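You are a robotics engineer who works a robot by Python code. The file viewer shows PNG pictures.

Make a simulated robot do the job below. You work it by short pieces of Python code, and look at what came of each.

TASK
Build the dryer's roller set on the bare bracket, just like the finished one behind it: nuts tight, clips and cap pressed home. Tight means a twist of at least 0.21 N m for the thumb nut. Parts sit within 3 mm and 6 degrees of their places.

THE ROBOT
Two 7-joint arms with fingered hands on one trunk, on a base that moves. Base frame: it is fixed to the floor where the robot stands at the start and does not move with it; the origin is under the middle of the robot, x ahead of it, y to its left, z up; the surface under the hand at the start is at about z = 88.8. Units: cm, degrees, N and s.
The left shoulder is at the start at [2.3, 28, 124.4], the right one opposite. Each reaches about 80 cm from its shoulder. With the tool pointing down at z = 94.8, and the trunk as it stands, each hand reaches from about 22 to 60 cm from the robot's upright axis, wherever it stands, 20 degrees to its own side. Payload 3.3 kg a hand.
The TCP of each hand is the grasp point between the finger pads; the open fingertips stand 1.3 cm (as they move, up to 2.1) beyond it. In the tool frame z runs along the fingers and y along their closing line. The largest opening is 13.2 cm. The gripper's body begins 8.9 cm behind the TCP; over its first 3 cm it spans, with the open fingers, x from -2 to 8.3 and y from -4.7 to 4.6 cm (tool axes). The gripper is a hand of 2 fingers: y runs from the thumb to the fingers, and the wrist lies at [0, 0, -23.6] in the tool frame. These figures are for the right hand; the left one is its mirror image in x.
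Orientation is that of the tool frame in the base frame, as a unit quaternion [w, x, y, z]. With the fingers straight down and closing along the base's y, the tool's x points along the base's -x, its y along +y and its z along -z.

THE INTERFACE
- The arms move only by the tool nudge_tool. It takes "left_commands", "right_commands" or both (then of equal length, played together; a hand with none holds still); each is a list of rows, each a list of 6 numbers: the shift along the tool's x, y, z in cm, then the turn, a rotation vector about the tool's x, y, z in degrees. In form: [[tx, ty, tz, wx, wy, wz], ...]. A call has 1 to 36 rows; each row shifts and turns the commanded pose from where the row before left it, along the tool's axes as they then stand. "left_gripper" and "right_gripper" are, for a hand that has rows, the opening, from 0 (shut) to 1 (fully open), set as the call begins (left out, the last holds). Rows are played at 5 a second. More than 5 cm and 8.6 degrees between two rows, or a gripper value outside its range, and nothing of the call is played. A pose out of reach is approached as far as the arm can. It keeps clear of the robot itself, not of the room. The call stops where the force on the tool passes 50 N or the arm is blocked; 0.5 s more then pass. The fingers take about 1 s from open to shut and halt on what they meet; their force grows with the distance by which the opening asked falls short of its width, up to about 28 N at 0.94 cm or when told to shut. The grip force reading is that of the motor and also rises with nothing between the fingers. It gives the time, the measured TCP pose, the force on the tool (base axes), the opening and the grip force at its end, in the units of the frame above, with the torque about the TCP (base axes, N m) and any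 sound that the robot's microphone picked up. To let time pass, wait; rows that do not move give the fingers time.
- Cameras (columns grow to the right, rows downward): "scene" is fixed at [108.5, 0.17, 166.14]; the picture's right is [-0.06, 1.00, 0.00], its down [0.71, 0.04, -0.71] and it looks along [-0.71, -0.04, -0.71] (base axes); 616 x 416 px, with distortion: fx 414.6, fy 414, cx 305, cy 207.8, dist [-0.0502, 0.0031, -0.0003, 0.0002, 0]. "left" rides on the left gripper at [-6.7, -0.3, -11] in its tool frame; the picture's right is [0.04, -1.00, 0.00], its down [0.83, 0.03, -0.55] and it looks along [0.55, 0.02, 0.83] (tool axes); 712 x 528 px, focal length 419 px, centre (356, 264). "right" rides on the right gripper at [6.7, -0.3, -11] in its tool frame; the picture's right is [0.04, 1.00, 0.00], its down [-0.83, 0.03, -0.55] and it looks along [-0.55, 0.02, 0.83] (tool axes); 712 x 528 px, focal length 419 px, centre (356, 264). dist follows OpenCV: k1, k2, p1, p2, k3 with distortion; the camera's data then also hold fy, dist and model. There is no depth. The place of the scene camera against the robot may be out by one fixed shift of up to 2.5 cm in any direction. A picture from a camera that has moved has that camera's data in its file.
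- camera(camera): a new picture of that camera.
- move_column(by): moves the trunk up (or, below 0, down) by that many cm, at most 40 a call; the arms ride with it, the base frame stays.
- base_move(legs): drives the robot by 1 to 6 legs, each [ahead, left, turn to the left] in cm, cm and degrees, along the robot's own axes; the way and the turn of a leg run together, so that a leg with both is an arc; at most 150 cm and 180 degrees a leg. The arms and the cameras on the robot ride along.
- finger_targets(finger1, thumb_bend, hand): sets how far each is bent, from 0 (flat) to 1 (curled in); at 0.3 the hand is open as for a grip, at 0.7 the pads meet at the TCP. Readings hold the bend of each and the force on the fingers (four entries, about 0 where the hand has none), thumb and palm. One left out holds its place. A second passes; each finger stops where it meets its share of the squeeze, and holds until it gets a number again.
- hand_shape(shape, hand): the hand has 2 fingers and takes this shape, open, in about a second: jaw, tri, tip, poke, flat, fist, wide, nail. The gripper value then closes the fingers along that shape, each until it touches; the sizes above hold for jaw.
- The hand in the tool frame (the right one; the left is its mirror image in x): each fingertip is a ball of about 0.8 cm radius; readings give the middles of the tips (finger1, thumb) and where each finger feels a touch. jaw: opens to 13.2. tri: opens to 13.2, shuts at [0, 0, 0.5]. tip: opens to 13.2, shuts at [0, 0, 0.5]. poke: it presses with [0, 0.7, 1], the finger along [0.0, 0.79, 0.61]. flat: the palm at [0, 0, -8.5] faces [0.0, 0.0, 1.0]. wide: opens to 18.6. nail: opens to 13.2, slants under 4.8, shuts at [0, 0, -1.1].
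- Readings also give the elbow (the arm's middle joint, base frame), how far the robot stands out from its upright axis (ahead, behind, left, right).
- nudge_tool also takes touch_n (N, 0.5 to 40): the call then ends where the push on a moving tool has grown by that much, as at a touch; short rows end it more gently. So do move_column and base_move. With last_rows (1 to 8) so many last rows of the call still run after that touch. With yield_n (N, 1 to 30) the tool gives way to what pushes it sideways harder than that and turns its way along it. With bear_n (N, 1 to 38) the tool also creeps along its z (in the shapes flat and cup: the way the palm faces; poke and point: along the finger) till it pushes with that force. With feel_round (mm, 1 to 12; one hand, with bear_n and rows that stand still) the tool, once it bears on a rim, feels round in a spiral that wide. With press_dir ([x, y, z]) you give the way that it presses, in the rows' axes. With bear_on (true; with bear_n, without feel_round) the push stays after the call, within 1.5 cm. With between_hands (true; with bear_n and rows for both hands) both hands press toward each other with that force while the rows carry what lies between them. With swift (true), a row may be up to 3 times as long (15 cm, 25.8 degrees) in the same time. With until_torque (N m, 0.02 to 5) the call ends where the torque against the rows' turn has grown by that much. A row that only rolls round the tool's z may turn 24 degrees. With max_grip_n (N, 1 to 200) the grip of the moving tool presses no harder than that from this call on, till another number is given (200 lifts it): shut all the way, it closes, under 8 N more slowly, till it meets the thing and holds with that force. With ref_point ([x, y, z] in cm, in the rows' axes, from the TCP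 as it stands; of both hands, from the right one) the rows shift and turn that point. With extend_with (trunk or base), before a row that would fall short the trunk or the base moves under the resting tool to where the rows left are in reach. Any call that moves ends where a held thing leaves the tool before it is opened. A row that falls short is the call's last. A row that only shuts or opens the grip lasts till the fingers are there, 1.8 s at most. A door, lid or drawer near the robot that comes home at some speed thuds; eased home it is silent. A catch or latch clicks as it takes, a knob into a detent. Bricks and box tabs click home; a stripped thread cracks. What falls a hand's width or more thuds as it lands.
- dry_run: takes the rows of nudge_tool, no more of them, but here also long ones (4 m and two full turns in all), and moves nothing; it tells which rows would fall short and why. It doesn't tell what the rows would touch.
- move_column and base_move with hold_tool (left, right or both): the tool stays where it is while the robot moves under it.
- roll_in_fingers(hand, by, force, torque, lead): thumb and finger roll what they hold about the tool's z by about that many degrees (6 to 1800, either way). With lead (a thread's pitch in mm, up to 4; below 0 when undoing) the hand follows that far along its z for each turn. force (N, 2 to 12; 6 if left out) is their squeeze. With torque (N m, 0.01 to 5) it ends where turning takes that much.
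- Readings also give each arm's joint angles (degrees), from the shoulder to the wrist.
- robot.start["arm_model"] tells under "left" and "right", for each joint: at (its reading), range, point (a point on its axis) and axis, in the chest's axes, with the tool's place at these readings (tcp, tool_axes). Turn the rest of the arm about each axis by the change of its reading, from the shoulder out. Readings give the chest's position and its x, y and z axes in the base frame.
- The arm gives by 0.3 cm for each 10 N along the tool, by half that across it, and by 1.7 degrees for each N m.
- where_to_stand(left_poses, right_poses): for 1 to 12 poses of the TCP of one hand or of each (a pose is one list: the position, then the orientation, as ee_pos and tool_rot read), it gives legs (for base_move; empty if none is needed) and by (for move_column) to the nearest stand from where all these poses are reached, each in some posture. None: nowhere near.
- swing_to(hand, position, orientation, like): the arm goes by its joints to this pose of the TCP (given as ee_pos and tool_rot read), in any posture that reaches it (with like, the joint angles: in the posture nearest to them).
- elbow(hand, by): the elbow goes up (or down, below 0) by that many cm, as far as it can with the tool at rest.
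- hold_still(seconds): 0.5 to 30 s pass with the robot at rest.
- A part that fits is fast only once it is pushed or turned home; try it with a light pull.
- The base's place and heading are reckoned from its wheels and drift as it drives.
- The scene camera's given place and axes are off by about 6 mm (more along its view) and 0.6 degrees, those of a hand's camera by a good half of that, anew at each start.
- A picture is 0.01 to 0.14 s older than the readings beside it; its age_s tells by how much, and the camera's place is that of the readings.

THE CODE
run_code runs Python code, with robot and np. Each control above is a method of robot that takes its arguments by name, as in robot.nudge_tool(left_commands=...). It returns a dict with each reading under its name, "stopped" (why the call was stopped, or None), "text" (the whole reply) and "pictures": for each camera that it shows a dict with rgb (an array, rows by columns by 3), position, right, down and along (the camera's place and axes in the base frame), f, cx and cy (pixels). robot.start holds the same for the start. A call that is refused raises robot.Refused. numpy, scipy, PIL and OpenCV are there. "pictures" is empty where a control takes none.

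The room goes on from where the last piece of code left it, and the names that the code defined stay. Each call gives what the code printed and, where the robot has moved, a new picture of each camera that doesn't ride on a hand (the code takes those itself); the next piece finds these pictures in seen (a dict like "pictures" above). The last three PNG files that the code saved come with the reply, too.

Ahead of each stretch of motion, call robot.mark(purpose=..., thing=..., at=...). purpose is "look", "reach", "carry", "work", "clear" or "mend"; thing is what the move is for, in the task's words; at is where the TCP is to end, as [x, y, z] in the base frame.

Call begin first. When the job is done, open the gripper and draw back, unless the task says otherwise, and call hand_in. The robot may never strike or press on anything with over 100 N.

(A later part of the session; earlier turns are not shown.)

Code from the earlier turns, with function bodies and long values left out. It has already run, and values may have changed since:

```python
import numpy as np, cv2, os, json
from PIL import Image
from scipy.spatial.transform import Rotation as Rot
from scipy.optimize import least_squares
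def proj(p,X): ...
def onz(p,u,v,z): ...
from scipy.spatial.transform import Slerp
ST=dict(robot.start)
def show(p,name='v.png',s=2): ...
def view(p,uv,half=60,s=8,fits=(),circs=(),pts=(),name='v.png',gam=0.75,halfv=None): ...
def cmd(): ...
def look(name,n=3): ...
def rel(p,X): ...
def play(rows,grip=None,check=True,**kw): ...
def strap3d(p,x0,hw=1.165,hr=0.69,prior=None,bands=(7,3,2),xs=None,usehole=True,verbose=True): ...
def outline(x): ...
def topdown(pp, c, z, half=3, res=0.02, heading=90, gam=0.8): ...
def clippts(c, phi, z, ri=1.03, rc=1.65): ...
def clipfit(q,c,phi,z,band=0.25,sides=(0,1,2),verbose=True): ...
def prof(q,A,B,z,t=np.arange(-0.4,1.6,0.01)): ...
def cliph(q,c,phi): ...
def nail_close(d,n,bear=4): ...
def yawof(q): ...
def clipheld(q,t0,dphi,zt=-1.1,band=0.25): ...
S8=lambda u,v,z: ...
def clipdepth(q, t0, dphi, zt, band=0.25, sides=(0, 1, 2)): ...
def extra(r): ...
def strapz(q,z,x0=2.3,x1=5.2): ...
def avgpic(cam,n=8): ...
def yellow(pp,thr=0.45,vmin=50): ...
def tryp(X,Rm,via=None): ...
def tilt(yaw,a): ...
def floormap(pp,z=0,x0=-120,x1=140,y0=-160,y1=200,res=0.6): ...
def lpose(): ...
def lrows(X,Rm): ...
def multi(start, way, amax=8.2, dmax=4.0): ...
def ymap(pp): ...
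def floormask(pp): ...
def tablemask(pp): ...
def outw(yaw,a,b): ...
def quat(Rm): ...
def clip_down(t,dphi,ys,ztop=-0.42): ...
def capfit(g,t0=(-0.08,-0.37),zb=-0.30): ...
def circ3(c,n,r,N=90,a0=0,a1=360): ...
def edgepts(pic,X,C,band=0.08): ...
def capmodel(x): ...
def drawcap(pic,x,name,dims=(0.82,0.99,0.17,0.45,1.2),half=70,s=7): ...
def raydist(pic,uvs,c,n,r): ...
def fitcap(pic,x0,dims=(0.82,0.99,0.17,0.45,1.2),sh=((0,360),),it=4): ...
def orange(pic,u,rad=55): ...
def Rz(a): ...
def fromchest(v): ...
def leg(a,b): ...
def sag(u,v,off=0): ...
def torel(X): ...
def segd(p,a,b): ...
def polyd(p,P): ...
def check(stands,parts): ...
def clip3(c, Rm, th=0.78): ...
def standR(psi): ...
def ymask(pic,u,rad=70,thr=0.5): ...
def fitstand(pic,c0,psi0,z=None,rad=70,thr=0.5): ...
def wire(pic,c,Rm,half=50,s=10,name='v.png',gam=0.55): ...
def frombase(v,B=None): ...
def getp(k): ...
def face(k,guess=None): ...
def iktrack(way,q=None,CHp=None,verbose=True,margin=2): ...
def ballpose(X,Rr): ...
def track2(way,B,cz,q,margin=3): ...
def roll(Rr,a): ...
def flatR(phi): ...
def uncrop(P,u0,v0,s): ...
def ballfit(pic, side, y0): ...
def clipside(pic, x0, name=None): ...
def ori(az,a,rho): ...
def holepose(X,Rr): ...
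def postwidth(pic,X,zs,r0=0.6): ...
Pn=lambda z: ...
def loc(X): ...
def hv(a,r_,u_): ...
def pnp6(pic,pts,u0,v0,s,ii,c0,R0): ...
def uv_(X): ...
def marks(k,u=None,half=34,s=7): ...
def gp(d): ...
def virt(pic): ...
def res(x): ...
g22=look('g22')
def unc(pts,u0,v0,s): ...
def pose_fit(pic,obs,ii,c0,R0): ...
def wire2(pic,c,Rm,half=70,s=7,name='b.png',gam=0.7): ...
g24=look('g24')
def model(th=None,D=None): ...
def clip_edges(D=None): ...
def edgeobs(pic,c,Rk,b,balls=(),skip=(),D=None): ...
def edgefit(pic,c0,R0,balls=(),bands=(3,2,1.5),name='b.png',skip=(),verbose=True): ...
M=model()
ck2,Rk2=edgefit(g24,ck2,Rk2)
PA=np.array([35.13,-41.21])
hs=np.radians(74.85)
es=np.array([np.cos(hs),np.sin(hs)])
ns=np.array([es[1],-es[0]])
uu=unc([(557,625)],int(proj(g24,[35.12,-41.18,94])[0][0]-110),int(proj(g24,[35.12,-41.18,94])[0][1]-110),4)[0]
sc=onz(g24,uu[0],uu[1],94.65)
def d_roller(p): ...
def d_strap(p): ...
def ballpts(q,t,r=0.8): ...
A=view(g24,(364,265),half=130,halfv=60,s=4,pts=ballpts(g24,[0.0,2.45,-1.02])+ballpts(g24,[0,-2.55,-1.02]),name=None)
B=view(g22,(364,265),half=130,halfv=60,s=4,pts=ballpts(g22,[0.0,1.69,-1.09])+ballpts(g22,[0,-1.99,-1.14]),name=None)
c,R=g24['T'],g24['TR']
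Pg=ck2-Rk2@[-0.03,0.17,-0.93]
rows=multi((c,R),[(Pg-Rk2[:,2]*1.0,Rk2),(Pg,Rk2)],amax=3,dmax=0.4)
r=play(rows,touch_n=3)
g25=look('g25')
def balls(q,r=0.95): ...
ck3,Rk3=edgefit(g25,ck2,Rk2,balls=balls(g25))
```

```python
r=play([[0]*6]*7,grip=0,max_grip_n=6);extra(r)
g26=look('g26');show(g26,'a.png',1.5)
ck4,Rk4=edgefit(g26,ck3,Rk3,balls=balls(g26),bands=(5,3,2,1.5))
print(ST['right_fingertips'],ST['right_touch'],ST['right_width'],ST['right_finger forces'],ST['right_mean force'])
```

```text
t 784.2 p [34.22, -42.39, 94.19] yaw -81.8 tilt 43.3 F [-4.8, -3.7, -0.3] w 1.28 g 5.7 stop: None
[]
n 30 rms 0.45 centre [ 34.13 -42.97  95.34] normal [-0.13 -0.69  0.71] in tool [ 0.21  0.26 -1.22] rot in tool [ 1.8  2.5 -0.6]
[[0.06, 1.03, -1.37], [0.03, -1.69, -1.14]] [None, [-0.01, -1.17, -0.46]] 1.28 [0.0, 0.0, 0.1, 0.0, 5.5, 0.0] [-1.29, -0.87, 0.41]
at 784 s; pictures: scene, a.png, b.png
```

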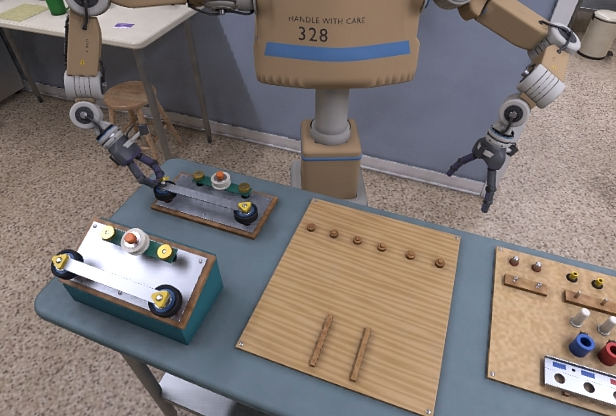

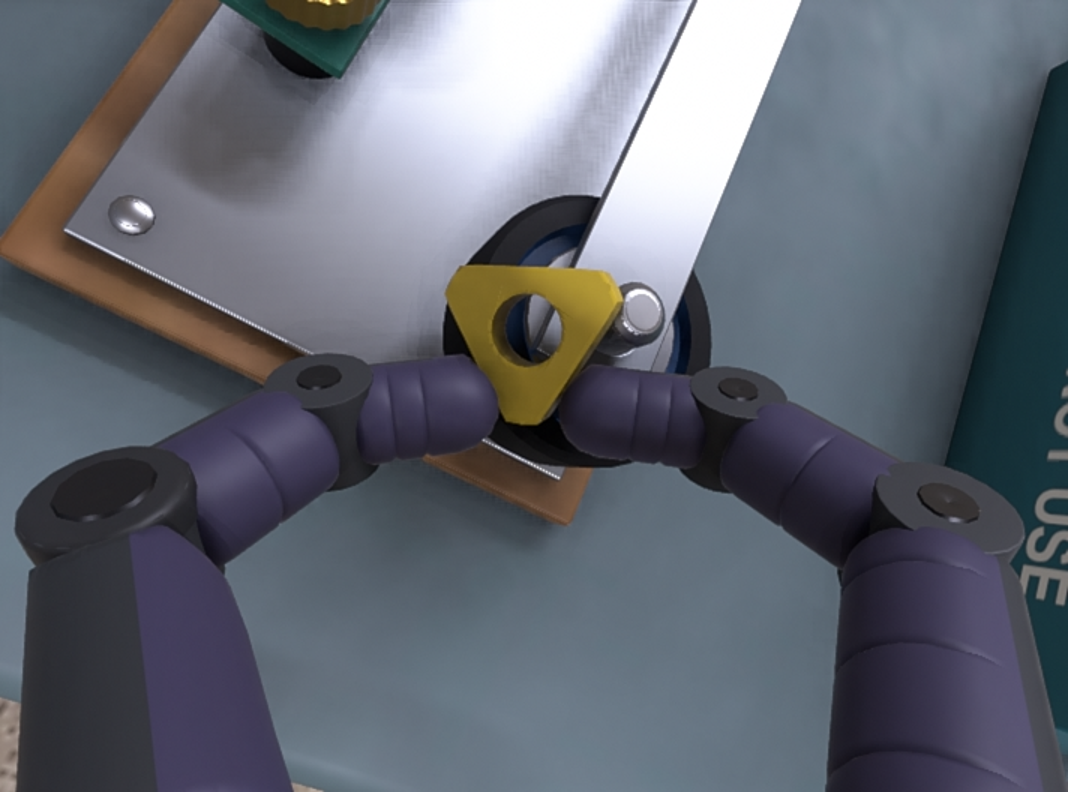

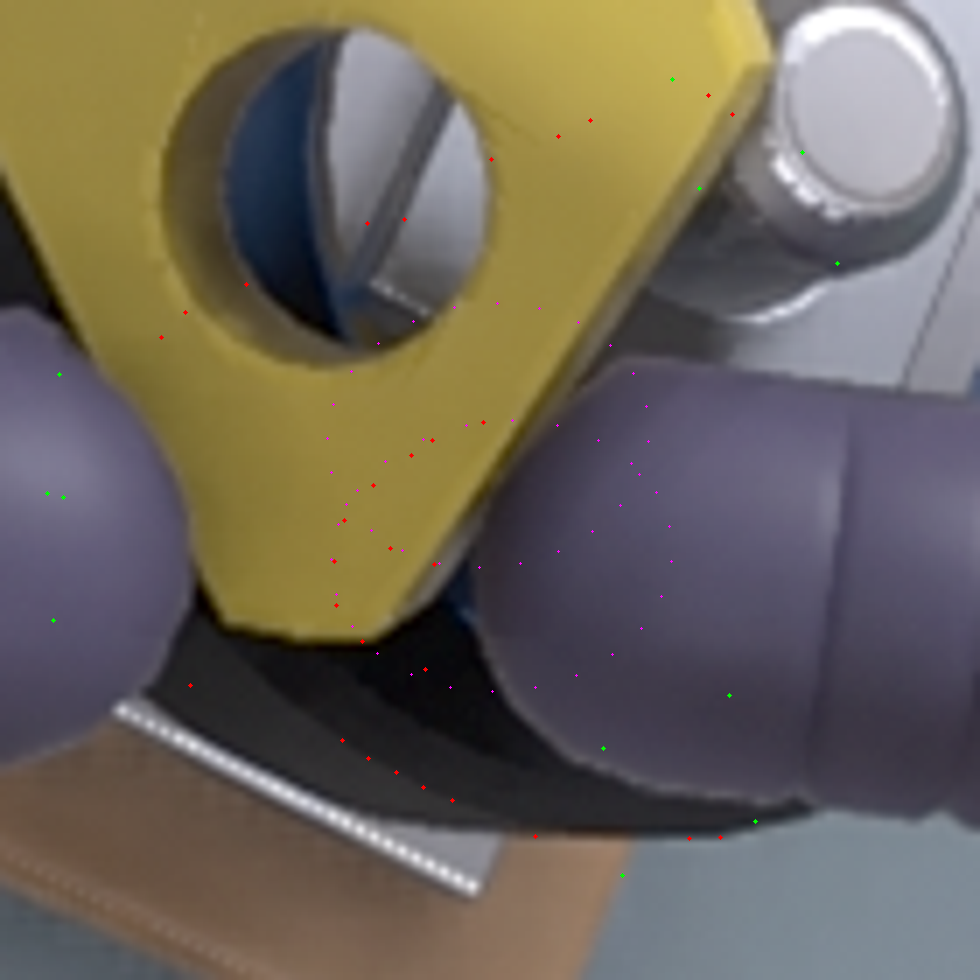

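```python
obs=(np.array([(447,293),(467,267),(602,270),(618,297),(538,424),(505,421)],float)+.5)/1.5-.5
for ry in (-30,0,-50):
    c5,R5=pose_fit(g26,obs,[0,1,2,3,4,5],ck3+[0,0.5,0.8],Rk3@Rot.from_euler('yz',[ry,30],degrees=True).as_matrix())
    c5,R5=edgefit(g26,c5,R5,balls=balls(g26,0.9),bands=(4,3,2,1.5),name='b.png' if ry==-30 else None)
print(np.round(c5+M@R5.T,2))
for t in ST['right_fingertips']: print('tip',np.round(g26['T']+g26['TR']@t,2),'in clip',np.round(R5.T@(g26['T']+g26['TR']@t-c5),2))
print(np.round(g26['T']+g26['TR']@[-0.01,-1.17,-0.46],2))
s=robot.camera(camera='scene')['pictures']['scene']
Image.fromarray(s['rgb']).crop((120,140,200,220)).resize((880,880),Image.BICUBIC).save('c.png')
```

```text
rms 1.60 centre [ 33.18 -41.93  95.28] normal [ 0.19 -0.37  0.91] tilt 24.9 y [ 0.93 -0.22 -0.29]
n 74 rms 0.43 centre [ 33.32 -41.92  94.99] normal [-0.18 -0.2   0.96] in tool [ 1.04 -0.47 -0.42] rot in tool [ -0.7 -30.6  32.8]
rms 1.60 centre [ 33.18 -41.93  95.28] normal [ 0.19 -0.37  0.91] tilt 24.9 y [ 0.93 -0.22 -0.29]
n 74 rms 0.43 centre [ 33.32 -41.92  94.99] normal [-0.18 -0.2   0.96] in tool [ 1.04 -0.47 -0.42] rot in tool [ -0.7 -30.6  32.8]
rms 1.60 centre [ 33.18 -41.93  95.28] normal [ 0.19 -0.37  0.91] tilt 24.9 y [ 0.93 -0.22 -0.29]
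n 74 rms 0.43 centre [ 33.32 -41.92  94.99] normal [-0.18 -0.2   0.96] in tool [ 1.04 -0.47 -0.42] rot in tool [ -0.7 -30.6  32.8]
[[ 31.61 -41.65  95.13]
 [ 31.81 -41.12  95.28]
 [ 34.31 -40.78  95.83]
 [ 34.68 -41.23  95.8 ]
 [ 33.81 -43.57  95.15]
 [ 33.25 -43.65  95.03]
 [ 31.76 -41.5   94.38]
 [ 31.95 -40.97  94.53]
 [ 34.45 -40.62  95.07]
 [ 34.82 -41.07  95.05]
 [ 33.96 -43.42  94.4 ]
 [ 33.39 -43.5   94.27]]
tip [ 34.86 -43.08  95.62] in clip [-0.37  1.91 -0.55]
tip [ 32.38 -43.31  94.5 ] in clip [-1.7  -0.4   0.03]
[ 33.   -42.82  94.16]
at 784 s; pictures: b.png, c.png
```

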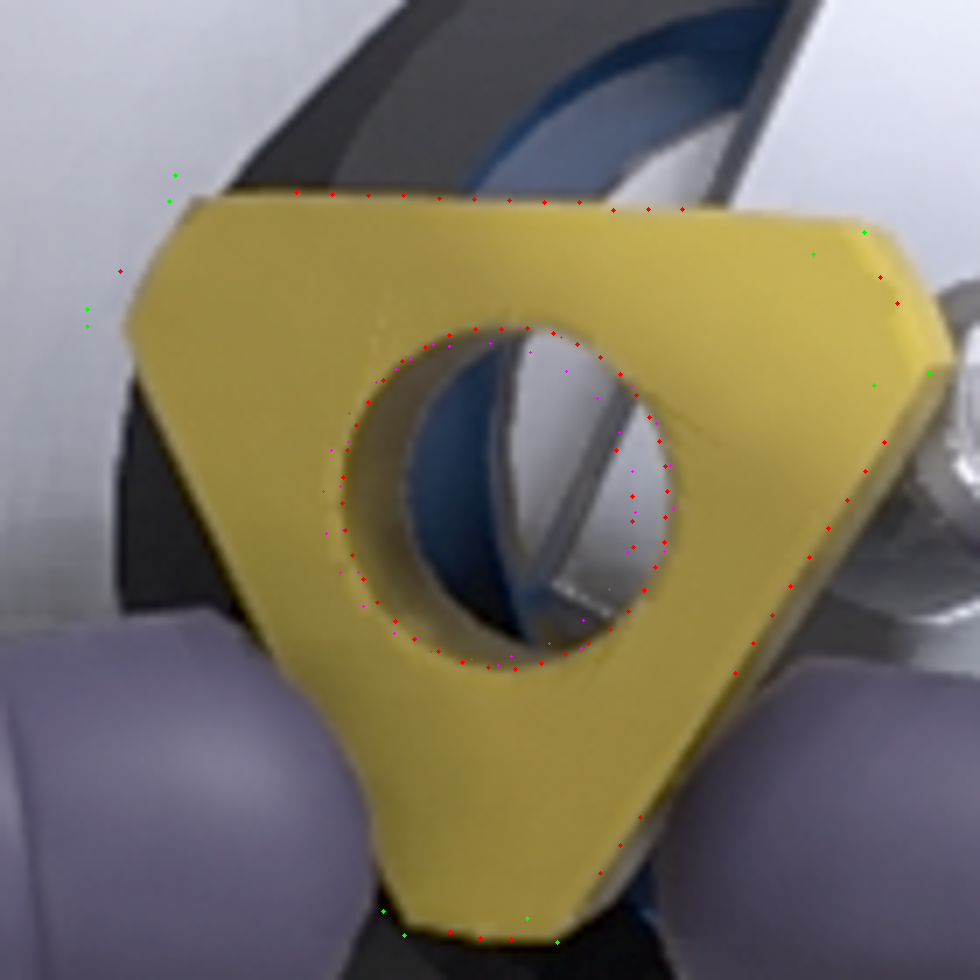

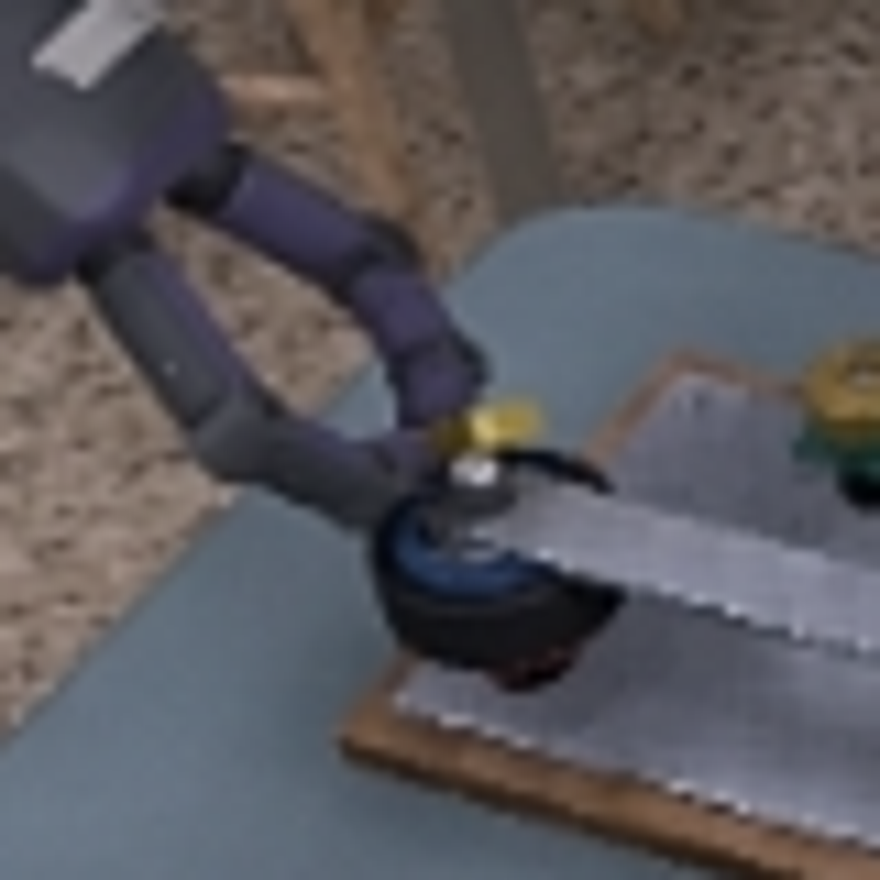

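```python
g27=look('g27');show(g27,'a.png',1.5)
best=[]
for nx in (-0.3,-0.45,-0.6):
  for ny in (-0.35,-0.2,-0.05):
    n=np.array([nx,ny,np.sqrt(1-nx*nx-ny*ny)]);z=-n;y=R5[:,1]-z*(R5[:,1]@z);y/=np.linalg.norm(y);R0=np.stack([np.cross(y,z),y,z],1)
    s=least_squares(lambda x:(proj(g27,x[:3]+M[:6]@(R0@Rot.from_rotvec([0,0,x[3]]).as_matrix()).T)-obs).ravel(),np.r_[c5,0])
    R0=R0@Rot.from_rotvec([0,0,s.x[3]]).as_matrix()
    best.append(edgefit(g27,s.x[:3],R0,balls=balls(g27,0.9),bands=(4,3,2,1.5),name=None))
c5,R5=edgefit(g27,*best[4],balls=balls(g27,0.9),bands=(2,1.5))
print(np.round(c5+M@R5.T,2))
for t in ST['right_fingertips']: print('tip',np.round(g27['T']+g27['TR']@t,2),'in clip',np.round(R5.T@(g27['T']+g27['TR']@t-c5),2))
```

```text
n 81 rms 0.27 centre [ 33.41 -41.91  95.16] normal [-0.55 -0.32  0.77] in tool [ 1.12 -0.32 -0.51] rot in tool [-22.8 -19.3  26.1]
n 81 rms 0.26 centre [ 33.41 -41.91  95.15] normal [-0.55 -0.32  0.77] in tool [ 1.11 -0.32 -0.51] rot in tool [-22.8 -19.4  26.2]
n 81 rms 0.27 centre [ 33.41 -41.91  95.16] normal [-0.55 -0.32  0.77] in tool [ 1.12 -0.32 -0.51] rot in tool [-22.8 -19.4  26.1]
n 81 rms 0.28 centre [ 33.41 -41.91  95.16] normal [-0.55 -0.32  0.77] in tool [ 1.12 -0.32 -0.51] rot in tool [-22.9 -19.4  26.1]
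n 81 rms 0.27 centre [ 33.41 -41.91  95.15] normal [-0.55 -0.32  0.77] in tool [ 1.11 -0.32 -0.51] rot in tool [-22.8 -19.4  26.1]
n 81 rms 0.27 centre [ 33.41 -41.91  95.15] normal [-0.55 -0.32  0.77] in tool [ 1.11 -0.32 -0.51] rot in tool [-22.8 -19.4  26.1]
n 81 rms 0.27 centre [ 33.41 -41.91  95.16] normal [-0.55 -0.32  0.77] in tool [ 1.11 -0.32 -0.51] rot in tool [-22.8 -19.4  26.1]
n 81 rms 0.27 centre [ 33.41 -41.91  95.16] normal [-0.55 -0.32  0.77] in tool [ 1.12 -0.32 -0.51] rot in tool [-22.9 -19.3  26.1]
n 81 rms 0.27 centre [ 33.41 -41.91  95.15] normal [-0.55 -0.32  0.77] in tool [ 1.11 -0.32 -0.51] rot in tool [-22.8 -19.5  26.2]
n 81 rms 0.27 centre [ 33.41 -41.91  95.15] normal [-0.55 -0.32  0.77] in tool [ 1.11 -0.32 -0.51] rot in tool [-22.8 -19.4  26.1]
[[ 31.8  -41.54  94.65]
 [ 31.92 -41.05  94.95]
 [ 34.   -40.97  96.48]
 [ 34.34 -41.44  96.53]
 [ 33.79 -43.6   95.23]
 [ 33.32 -43.62  94.88]
 [ 32.23 -41.29  94.05]
 [ 32.35 -40.8   94.35]
 [ 34.43 -40.72  95.88]
 [ 34.78 -41.19  95.93]
 [ 34.22 -43.34  94.63]
 [ 33.75 -43.36  94.28]]
tip [ 34.86 -43.08  95.62] in clip [-0.43  1.87  0.07]
tip [ 32.38 -43.31  94.5 ] in clip [-1.72 -0.46 -0.52]
at 784 s; pictures: scene, a.png, b.png
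```

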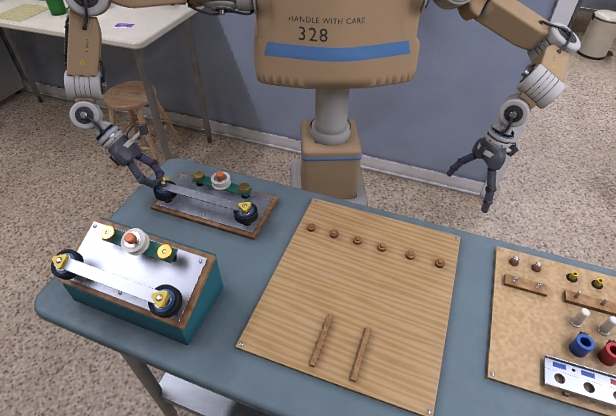

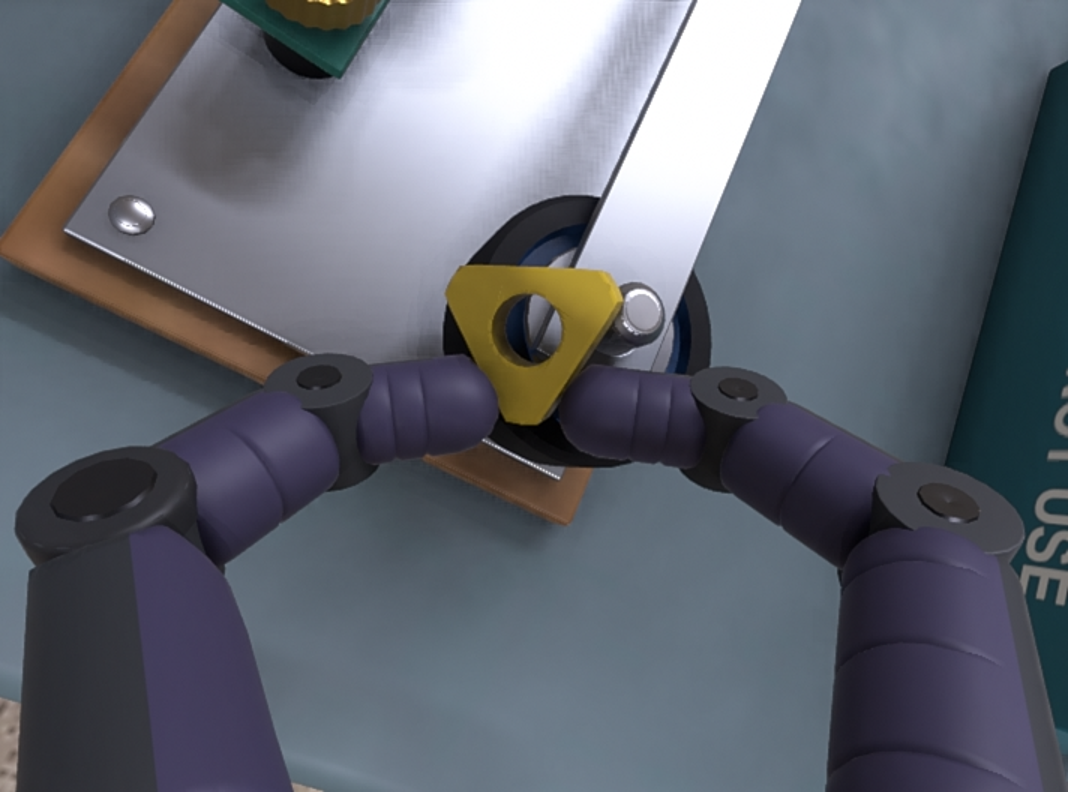

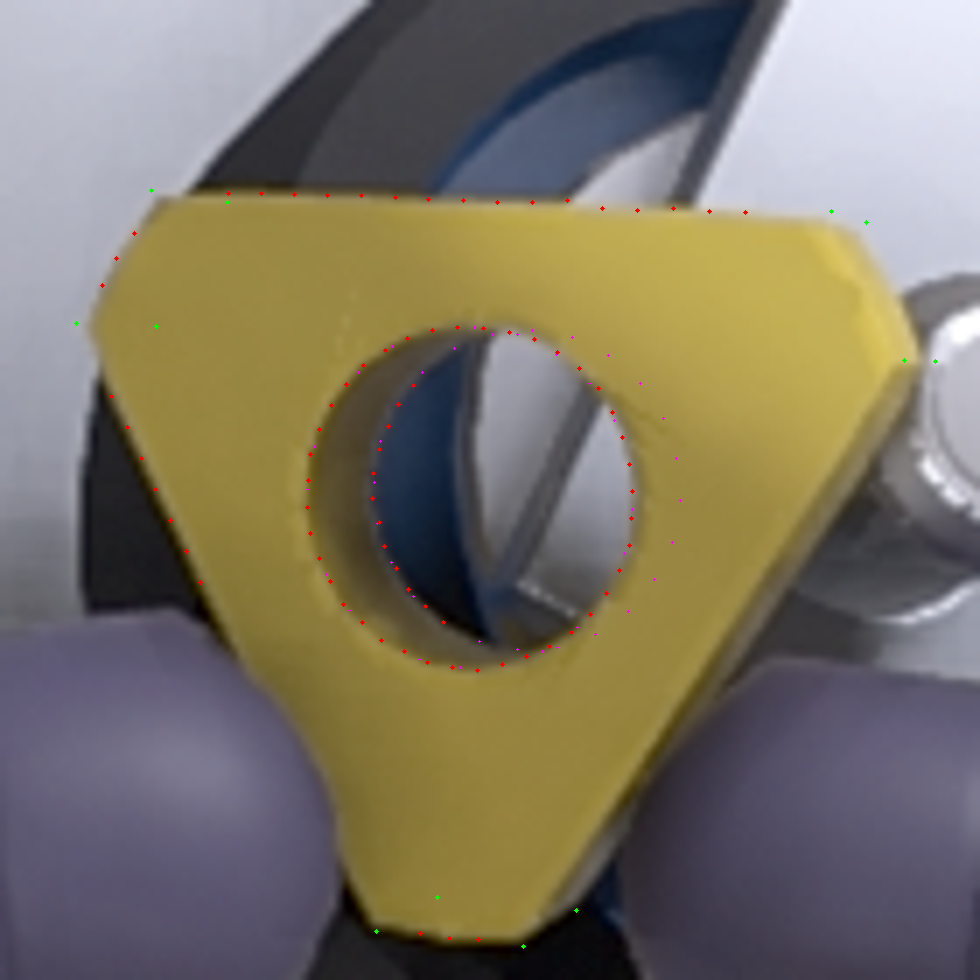

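```python
robot.mark(purpose="mend",thing="clip",at=[float(a) for a in ST['right_ee_pos']])
r=play([[0]*6]*3,grip=2.1/13.2);extra(r)
g28=look('g28');show(g28,'a.png',1.5)
c6,R6=edgefit(g28,c5,R5,balls=balls(g28,0.9),bands=(7,5,3,2,1.5))
print(np.round(c6+M@R6.T,2))
print(ST['right_fingertips'],ST.get('right_touch') if 'right_touch' in r else None,ST['right_width'],ST['right_finger forces'],ST['right_mean force'])
```

```text
t 786.4 p [34.19, -42.38, 94.23] yaw -81.9 tilt 43.5 F [-0.5, 0.4, -1.0] w 2.12 g 0.0 stop: None
[]
n 45 rms 0.28 centre [ 33.05 -42.09  95.93] normal [-0.51 -0.47  0.72] in tool [ 1.59 -0.37 -1.31] rot in tool [-20.7  -9.   36.4]
[[ 31.42 -41.55  95.69]
 [ 31.6  -41.15  96.07]
 [ 33.8  -41.5   97.37]
 [ 34.12 -41.99  97.28]
 [ 33.33 -43.76  95.58]
 [ 32.83 -43.68  95.29]
 [ 31.82 -41.19  95.12]
 [ 32.   -40.78  95.51]
 [ 34.2  -41.14  96.81]
 [ 34.52 -41.62  96.72]
 [ 33.72 -43.39  95.02]
 [ 33.23 -43.31  94.72]]
[[0.01, 1.77, -1.12], [0.02, -1.88, -1.14]] None 2.12 [0.0, 0.1, 0.1, 0.1, 0.0, 0.0] [-1.24, -0.86, -0.11]
at 787 s; pictures: scene, a.png, b.png
```

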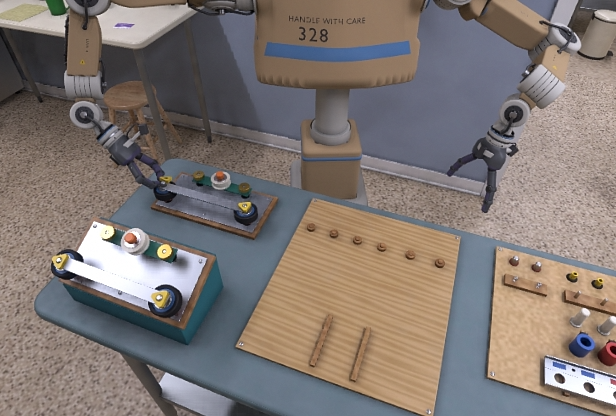

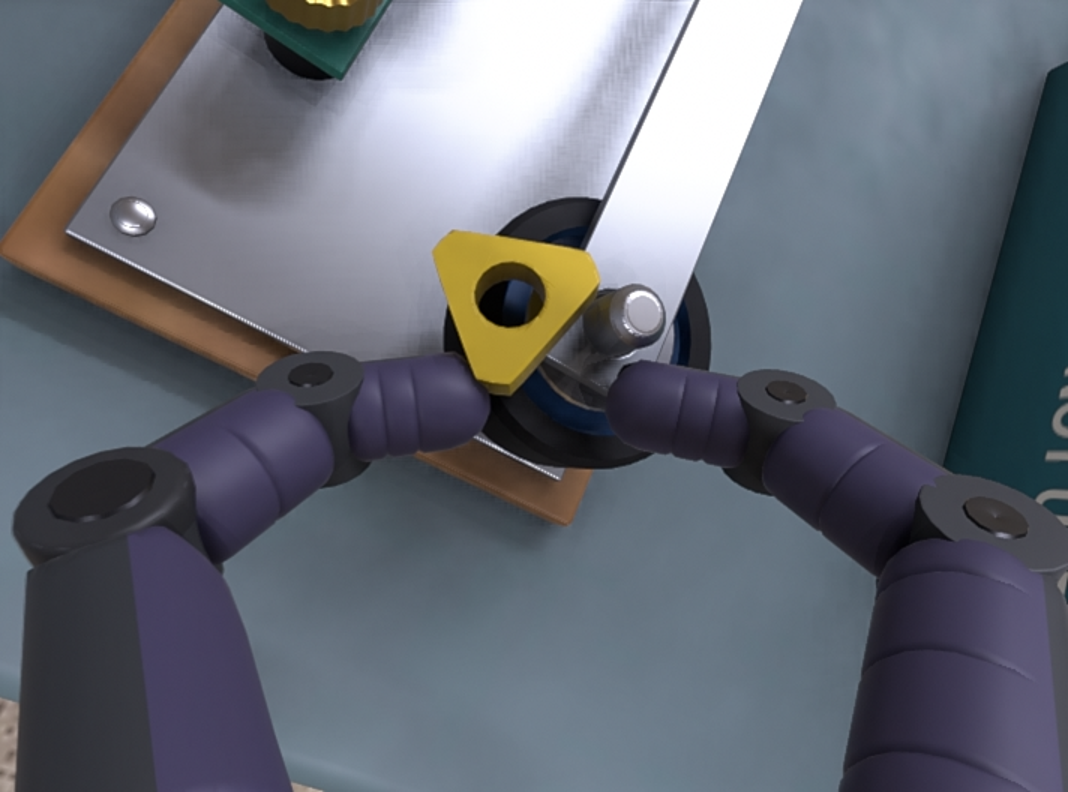

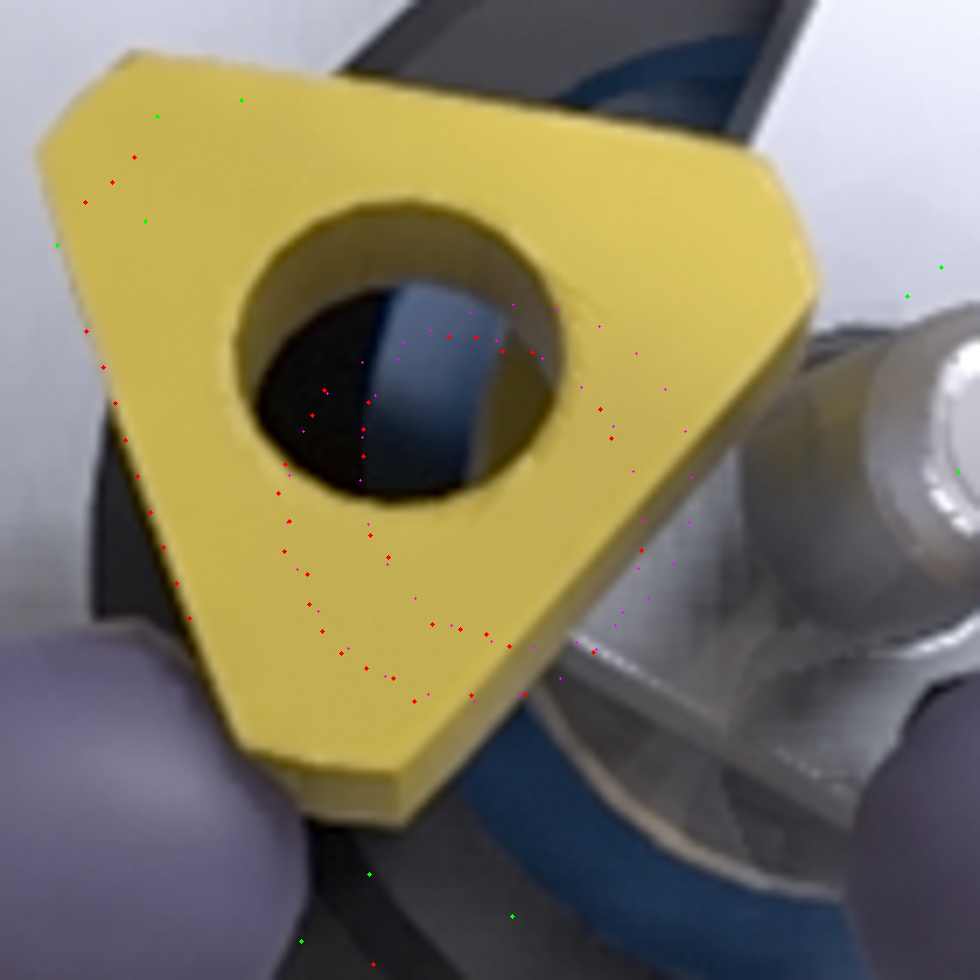

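```python
u=proj(g28,c6)[0];u0,v0=int(u[0]-70),int(u[1]-70)
obs=unc([(35,152),(133,52),(762,155),(820,285),(400,770),(243,745),(405,826)],u0,v0,7)
c7,R7=pose_fit(g28,obs,[0,1,2,3,4,5,10],c5,flatR(180)@np.diag([-1.,1,-1])@Rot.from_euler('z',180,degrees=True).as_matrix())
c7,R7=edgefit(g28,c7,R7,balls=balls(g28,0.9),bands=(4,3,2,1.5))
print(np.round(c7+M@R7.T,2))
print('radial',np.round(np.linalg.norm((c7+M@R7.T)[:,:2]-PA,axis=1),2),np.linalg.norm(c7[:2]-PA))
for t in ST['right_fingertips']: print('tip',np.round(g28['T']+g28['TR']@t,2),'in clip',np.round(R7.T@(g28['T']+g28['TR']@t-c7),2))
```

```text
rms 0.39 centre [ 33.11 -41.33  94.41] normal [-0.37  0.09  0.92] tilt 22.5 y [ 0.78 -0.5   0.37]
n 77 rms 0.26 centre [ 33.04 -41.4   94.65] normal [-0.38  0.09  0.92] in tool [ 1.34 -0.73  0.08] rot in tool [-16.8 -45.3  35.2]
[[ 31.45 -40.78  94.36]
 [ 31.74 -40.28  94.43]
 [ 34.13 -40.29  95.42]
 [ 34.38 -40.79  95.57]
 [ 33.1  -43.02  95.26]
 [ 32.56 -43.02  95.04]
 [ 31.74 -40.85  93.64]
 [ 32.03 -40.35  93.72]
 [ 34.42 -40.35  94.7 ]
 [ 34.67 -40.86  94.85]
 [ 33.4  -43.08  94.54]
 [ 32.86 -43.08  94.32]]
radial [3.71 3.52 1.37 0.86 2.71 3.14 3.41 3.22 1.11 0.58 2.55 2.94] 2.097988357185004
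tip [ 35.59 -42.84  95.6 ] in clip [0.13 3.07 0.22]
tip [ 32.2  -43.34  94.35] in clip [-2.12  0.2   0.13]
at 787 s; pictures: b.png
```

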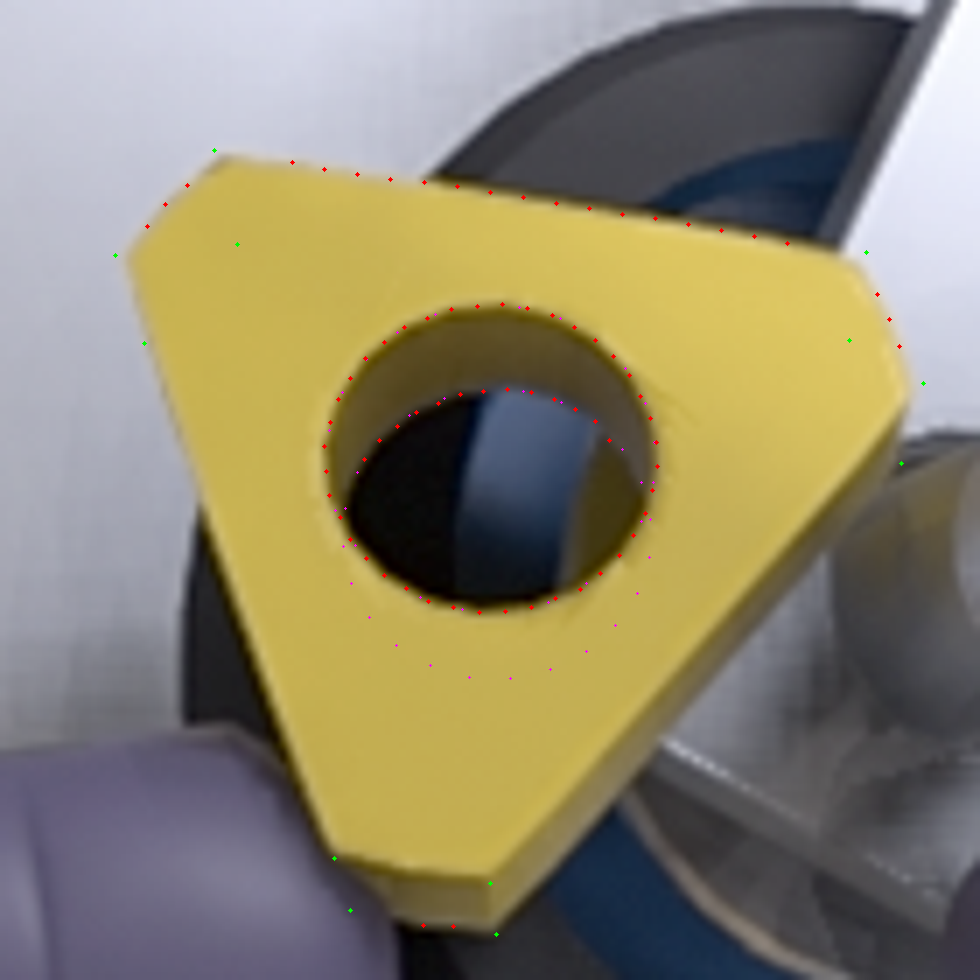

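```python
ims=[]
for k in ['l_clip1c','h_postA_clip2','l_clip2','h_postB_clip','l_clip1f','l2_clip1f','l_clip1t','h_postA_clip4','g21','g22']:
    q=getp(k);bl=[(q['T']+q['TR']@np.array(t),0.97) for t in ([0,1.7,-1.05],[0,-2.05,-1.1])]
    y0=-0.3 if k in ('l_clip1c','h_postA_clip2','l_clip1f','l2_clip1f') else 0.13
    R0=q['TR']@Rot.from_euler('z',180 if y0<0 else 0,degrees=True).as_matrix()
    print(k.ljust(14),end=' ');c_,R_=edgefit(q,q['T']+q['TR']@[-0.12,y0,0],R0,balls=bl,bands=(7,5,3,2,1.5),name=None,verbose=False)
    print('in tool',np.round(rel(q,c_),2),'normal in tool',np.round(q['TR'].T@R_[:,2],3))
    a=view(q,(360,255),half=85,halfv=55,s=3,name=None);cv2.putText(a,k,(5,20),0,0.7,(255,0,0),2);ims.append(a)
Image.fromarray(np.vstack([np.hstack(ims[i:i+2]) for i in range(0,10,2)])).save('a.png')
```

```text
l_clip1c       in tool [-0.1  -0.46 -0.05] normal in tool [-0.    0.01  1.  ]
h_postA_clip2  in tool [-0.09 -0.47 -0.05] normal in tool [ 0.01 -0.    1.  ]
l_clip2        in tool [-0.02  0.11 -0.03] normal in tool [-0.   -0.04  1.  ]
h_postB_clip   in tool [ 0.01  0.09 -0.06] normal in tool [ 0.03 -0.01  1.  ]
l_clip1f       in tool [-0.12 -0.47 -0.05] normal in tool [-0.01 -0.04  1.  ]
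l2_clip1f      in tool [-0.15 -0.45  0.01] normal in tool [-0.01 -0.04  1.  ]
l_clip1t       in tool [-0.07  0.11 -0.01] normal in tool [ 0.01 -0.06  1.  ]
h_postA_clip4  in tool [-0.08  0.06 -0.03] normal in tool [0.02 0.01 1.  ]
g21            in tool [-0.14  0.16  0.03] normal in tool [0.01 0.03 1.  ]
g22            in tool [-0.1   0.15 -0.02] normal in tool [0.02 0.03 1.  ]
at 787 s; pictures: a.png
```

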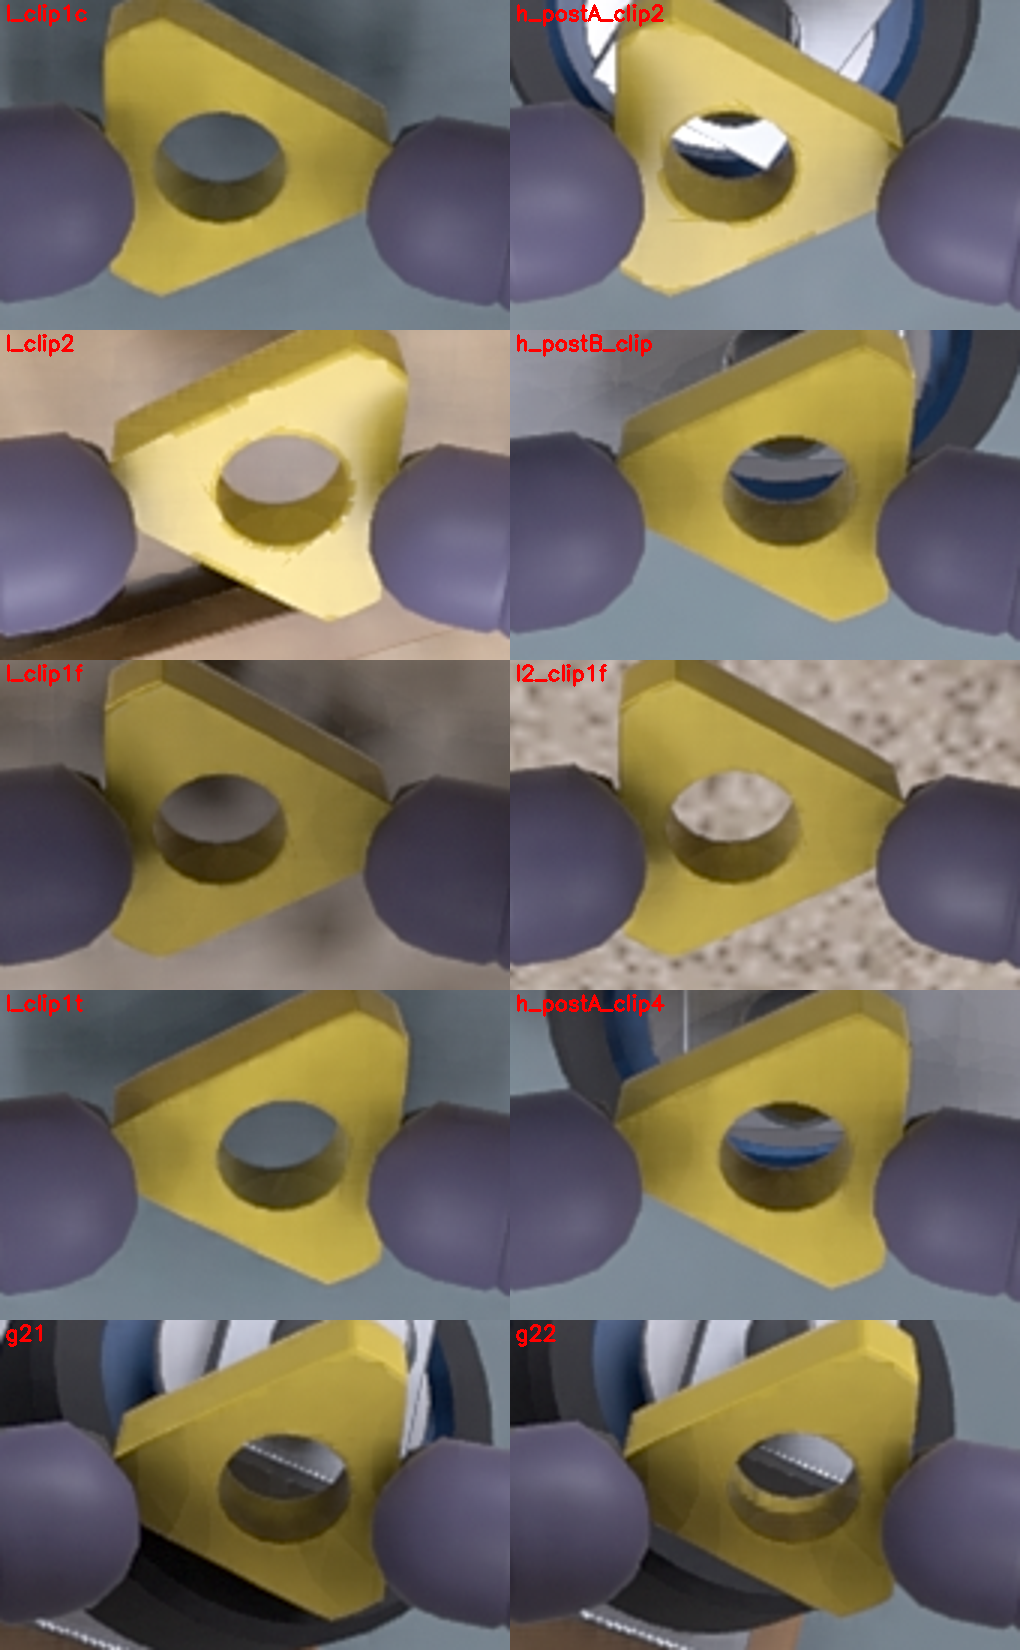

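```python
Rb=R7@Rot.from_euler('z',-120,degrees=True).as_matrix();print(np.round(Rb,2))
c,R=cmd();print(c,ST['right_ee_pos'])
sl=Slerp([0,1],Rot.from_matrix(np.array([R,Rb])));print(np.degrees((Rot.from_matrix(R).inv()*Rot.from_matrix(Rb)).magnitude()))
Vb=c7-Rb@[-0.04,0.17,1.2]
way=[(c+[-0.35,-0.55,0.15],R),(c+[-0.6,-0.9,1.6],sl(0.03).as_matrix()),(np.array([33.0,-42.6,97.2]),sl(0.4).as_matrix()),(Vb+[-0.3,-0.1,1.0],sl(0.85).as_matrix()),(Vb,Rb)]
rows=multi((c,R),way,amax=7.5,dmax=0.9);print(len(rows),robot.dry_run(right_commands=rows)['text'][:300])
def d_clip(p,cc,Rc):
    l=Rc.T@(p-cc);P=M[:6,:2];d=0
    from matplotlib.path import Path
    seg=[np.linalg.norm(l[:2]-(a+(b-a)*np.clip((l[:2]-a)@(b-a)/((b-a)@(b-a)),0,1))) for a,b in zip(P,np.roll(P,-1,0))]
    ins=all(np.cross(np.r_[b-a,0],np.r_[l[:2]-a,0])[2]>0 for a,b in zip(P,np.roll(P,-1,0)))
    return np.hypot(0 if ins else min(seg),max(abs(l[2])-0.39,0))
import sys
def d_clip(p,cc,Rc):
    l=Rc.T@(p-cc);P=M[:6,:2]
    seg=[np.linalg.norm(l[:2]-(a+(b-a)*np.clip((l[:2]-a)@(b-a)/((b-a)@(b-a)),0,1))) for a,b in zip(P,np.roll(P,-1,0))]
    ins=all(np.cross(np.r_[b-a,0],np.r_[l[:2]-a,0])[2]>0 for a,b in zip(P,np.roll(P,-1,0)))
    return np.hypot(0 if ins else min(seg),max(abs(l[2])-0.39,0))
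p,Q=c.copy(),R.copy()
for w in rows:
    p=p+Q@np.array(w[:3]);Q=Q@Rot.from_rotvec(np.radians(w[3:])).as_matrix()
    tp=[p+Q@t for t in ([0,2.5,-1.05],[0,-2.6,-1.05])]
    print(np.round(p,2),'clip',[round(d_clip(t,c7,R7)-0.8,2) for t in tp],'roller',[round(d_roller(t)-0.8,2) for t in tp],'post',[round(np.linalg.norm(t-[*PA,95.4])-1.4,2) for t in tp])
```

```text
[[-0.92  0.03  0.38]
 [ 0.    1.   -0.09]
 [-0.38 -0.08 -0.92]]
[ 34.37 -42.21  94.22] [34.19, -42.38, 94.23]
92.94920874015774
17 every row is in reach
right fingertips at the last pose, as now bent (base frame): [[32.2, -39.6, 96.7], [32.0, -43.3, 97.0]]
[ 34.17 -42.54  94.26] clip [np.float64(1.88), np.float64(0.56)] roller [np.float64(1.11), np.float64(0.64)] post [np.float64(0.71), np.float64(3.06)]
[ 33.95 -42.88  94.59] clip [np.float64(1.99), np.float64(0.82)] roller [np.float64(1.45), np.float64(1.11)] post [np.float64(0.97), np.float64(3.36)]
[ 33.82 -43.09  95.55] clip [np.float64(2.4), np.float64(1.01)] roller [np.float64(2.44), np.float64(1.81)] post [np.float64(1.53), np.float64(3.49)]
[ 33.68 -43.09  96.09] clip [np.float64(2.58), np.float64(1.33)] roller [np.float64(3.05), np.float64(2.27)] post [np.float64(1.76), np.float64(3.68)]
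[ 33.52 -43.02  96.5 ] clip [np.float64(2.67), np.float64(1.65)] roller [np.float64(3.53), np.float64(2.64)] post [np.float64(1.92), np.float64(3.86)]
[ 33.36 -42.91  96.84] clip [np.float64(2.76), np.float64(1.93)] roller [np.float64(3.92), np.float64(2.96)] post [np.float64(2.09), np.float64(4.01)]
[ 33.19 -42.78  97.08] clip [np.float64(2.81), np.float64(2.15)] roller [np.float64(4.18), np.float64(3.2)] post [np.float64(2.23), np.float64(4.13)]
[ 33.04 -42.64  97.19] clip [np.float64(2.77), np.float64(2.29)] roller [np.float64(4.29), np.float64(3.36)] post [np.float64(2.31), np.float64(4.2)]
[ 32.89 -42.49  97.19] clip [np.float64(2.67), np.float64(2.35)] roller [np.float64(4.25), np.float64(3.42)] post [np.float64(2.33), np.float64(4.22)]
[ 32.72 -42.3   97.16] clip [np.float64(2.59), np.float64(2.36)] roller [np.float64(4.14), np.float64(3.45)] post [np.float64(2.38), np.float64(4.2)]
[ 32.56 -42.09  97.11] clip [np.float64(2.57), np.float64(2.36)] roller [np.float64(3.99), np.float64(3.45)] post [np.float64(2.47), np.float64(4.15)]
[ 32.41 -41.88  97.03] clip [np.float64(2.54), np.float64(2.33)] roller [np.float64(3.78), np.float64(3.44)] post [np.float64(2.61), np.float64(4.07)]
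[ 32.3  -41.7   96.92] clip [np.float64(2.5), np.float64(2.28)] roller [np.float64(3.53), np.float64(3.41)] post [np.float64(2.74), np.float64(3.96)]
[ 32.25 -41.58  96.79] clip [np.float64(2.42), np.float64(2.22)] roller [np.float64(3.28), np.float64(3.35)] post [np.float64(2.84), np.float64(3.82)]
[ 32.31 -41.51  96.48] clip [np.float64(2.13), np.float64(1.99)] roller [np.float64(2.84), np.float64(3.12)] post [np.float64(2.77), np.float64(3.56)]
[ 32.46 -41.47  96.01] clip [np.float64(1.67), np.float64(1.58)] roller [np.float64(2.26), np.float64(2.71)] post [np.float64(2.57), np.float64(3.19)]
[ 32.54 -41.46  95.76] clip [np.float64(1.44), np.float64(1.37)] roller [np.float64(1.95), np.float64(2.49)] post [np.float64(2.48), np.float64(3.0)]
at 787 s; pictures: scene
```

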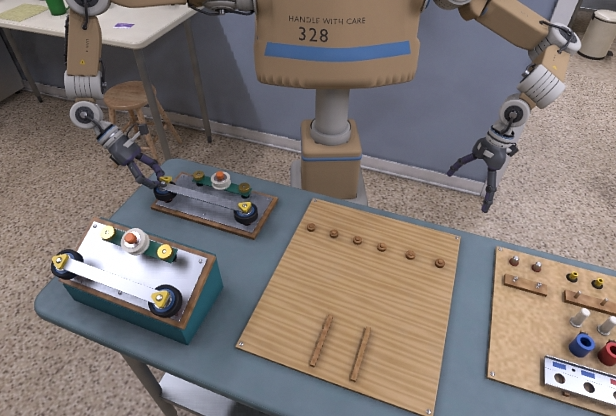

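```python
robot.mark(purpose="mend",thing="clip",at=[float(a) for a in c7-Rb@[-0.04,0.17,-0.12]])
r=play(rows,grip=3.5/13.2);extra(r)
g29=look('g29');show(g29,'a.png',1.5)
c8,R8=edgefit(g29,c7,Rb,balls=balls(g29,0.9),bands=(7,5,3,2,1.5))
print(np.round(c8+M@R8.T,2))
print(ST['right_fingertips'],ST['right_width'],ST['right_joint angles'],g29['cmd'],g29['T'])
```

```text
t 791.3 p [32.56, -41.53, 95.9] yaw -1.9 tilt 22.8 F [0.3, 0.2, -0.1] w 3.31 g 0.2 stop: None
[]
n 110 rms 0.20 centre [ 32.76 -41.26  94.73] normal [-0.43  0.03  0.9 ] in tool [0.07 0.17 1.04] rot in tool [-3.  -3.6 -0.3]
[[ 32.84 -42.9   95.26]
 [ 32.31 -42.91  95.01]
 [ 31.16 -40.68  94.38]
 [ 31.43 -40.17  94.48]
 [ 33.76 -40.15  95.6 ]
 [ 34.02 -40.65  95.75]
 [ 33.18 -42.93  94.56]
 [ 32.65 -42.93  94.31]
 [ 31.5  -40.71  93.67]
 [ 31.77 -40.2   93.78]
 [ 34.1  -40.18  94.9 ]
 [ 34.36 -40.68  95.05]]
[[-0.03, 2.5, -1.09], [-0.03, -2.64, -1.12]] 3.31 [-47.5, 127.9, -18.8, 137.1, -2.8, -40.8, 44.2] [ 32.49 -41.45  95.77] [ 32.42 -41.34  95.73]
at 791 s; pictures: scene, a.png, b.png
```

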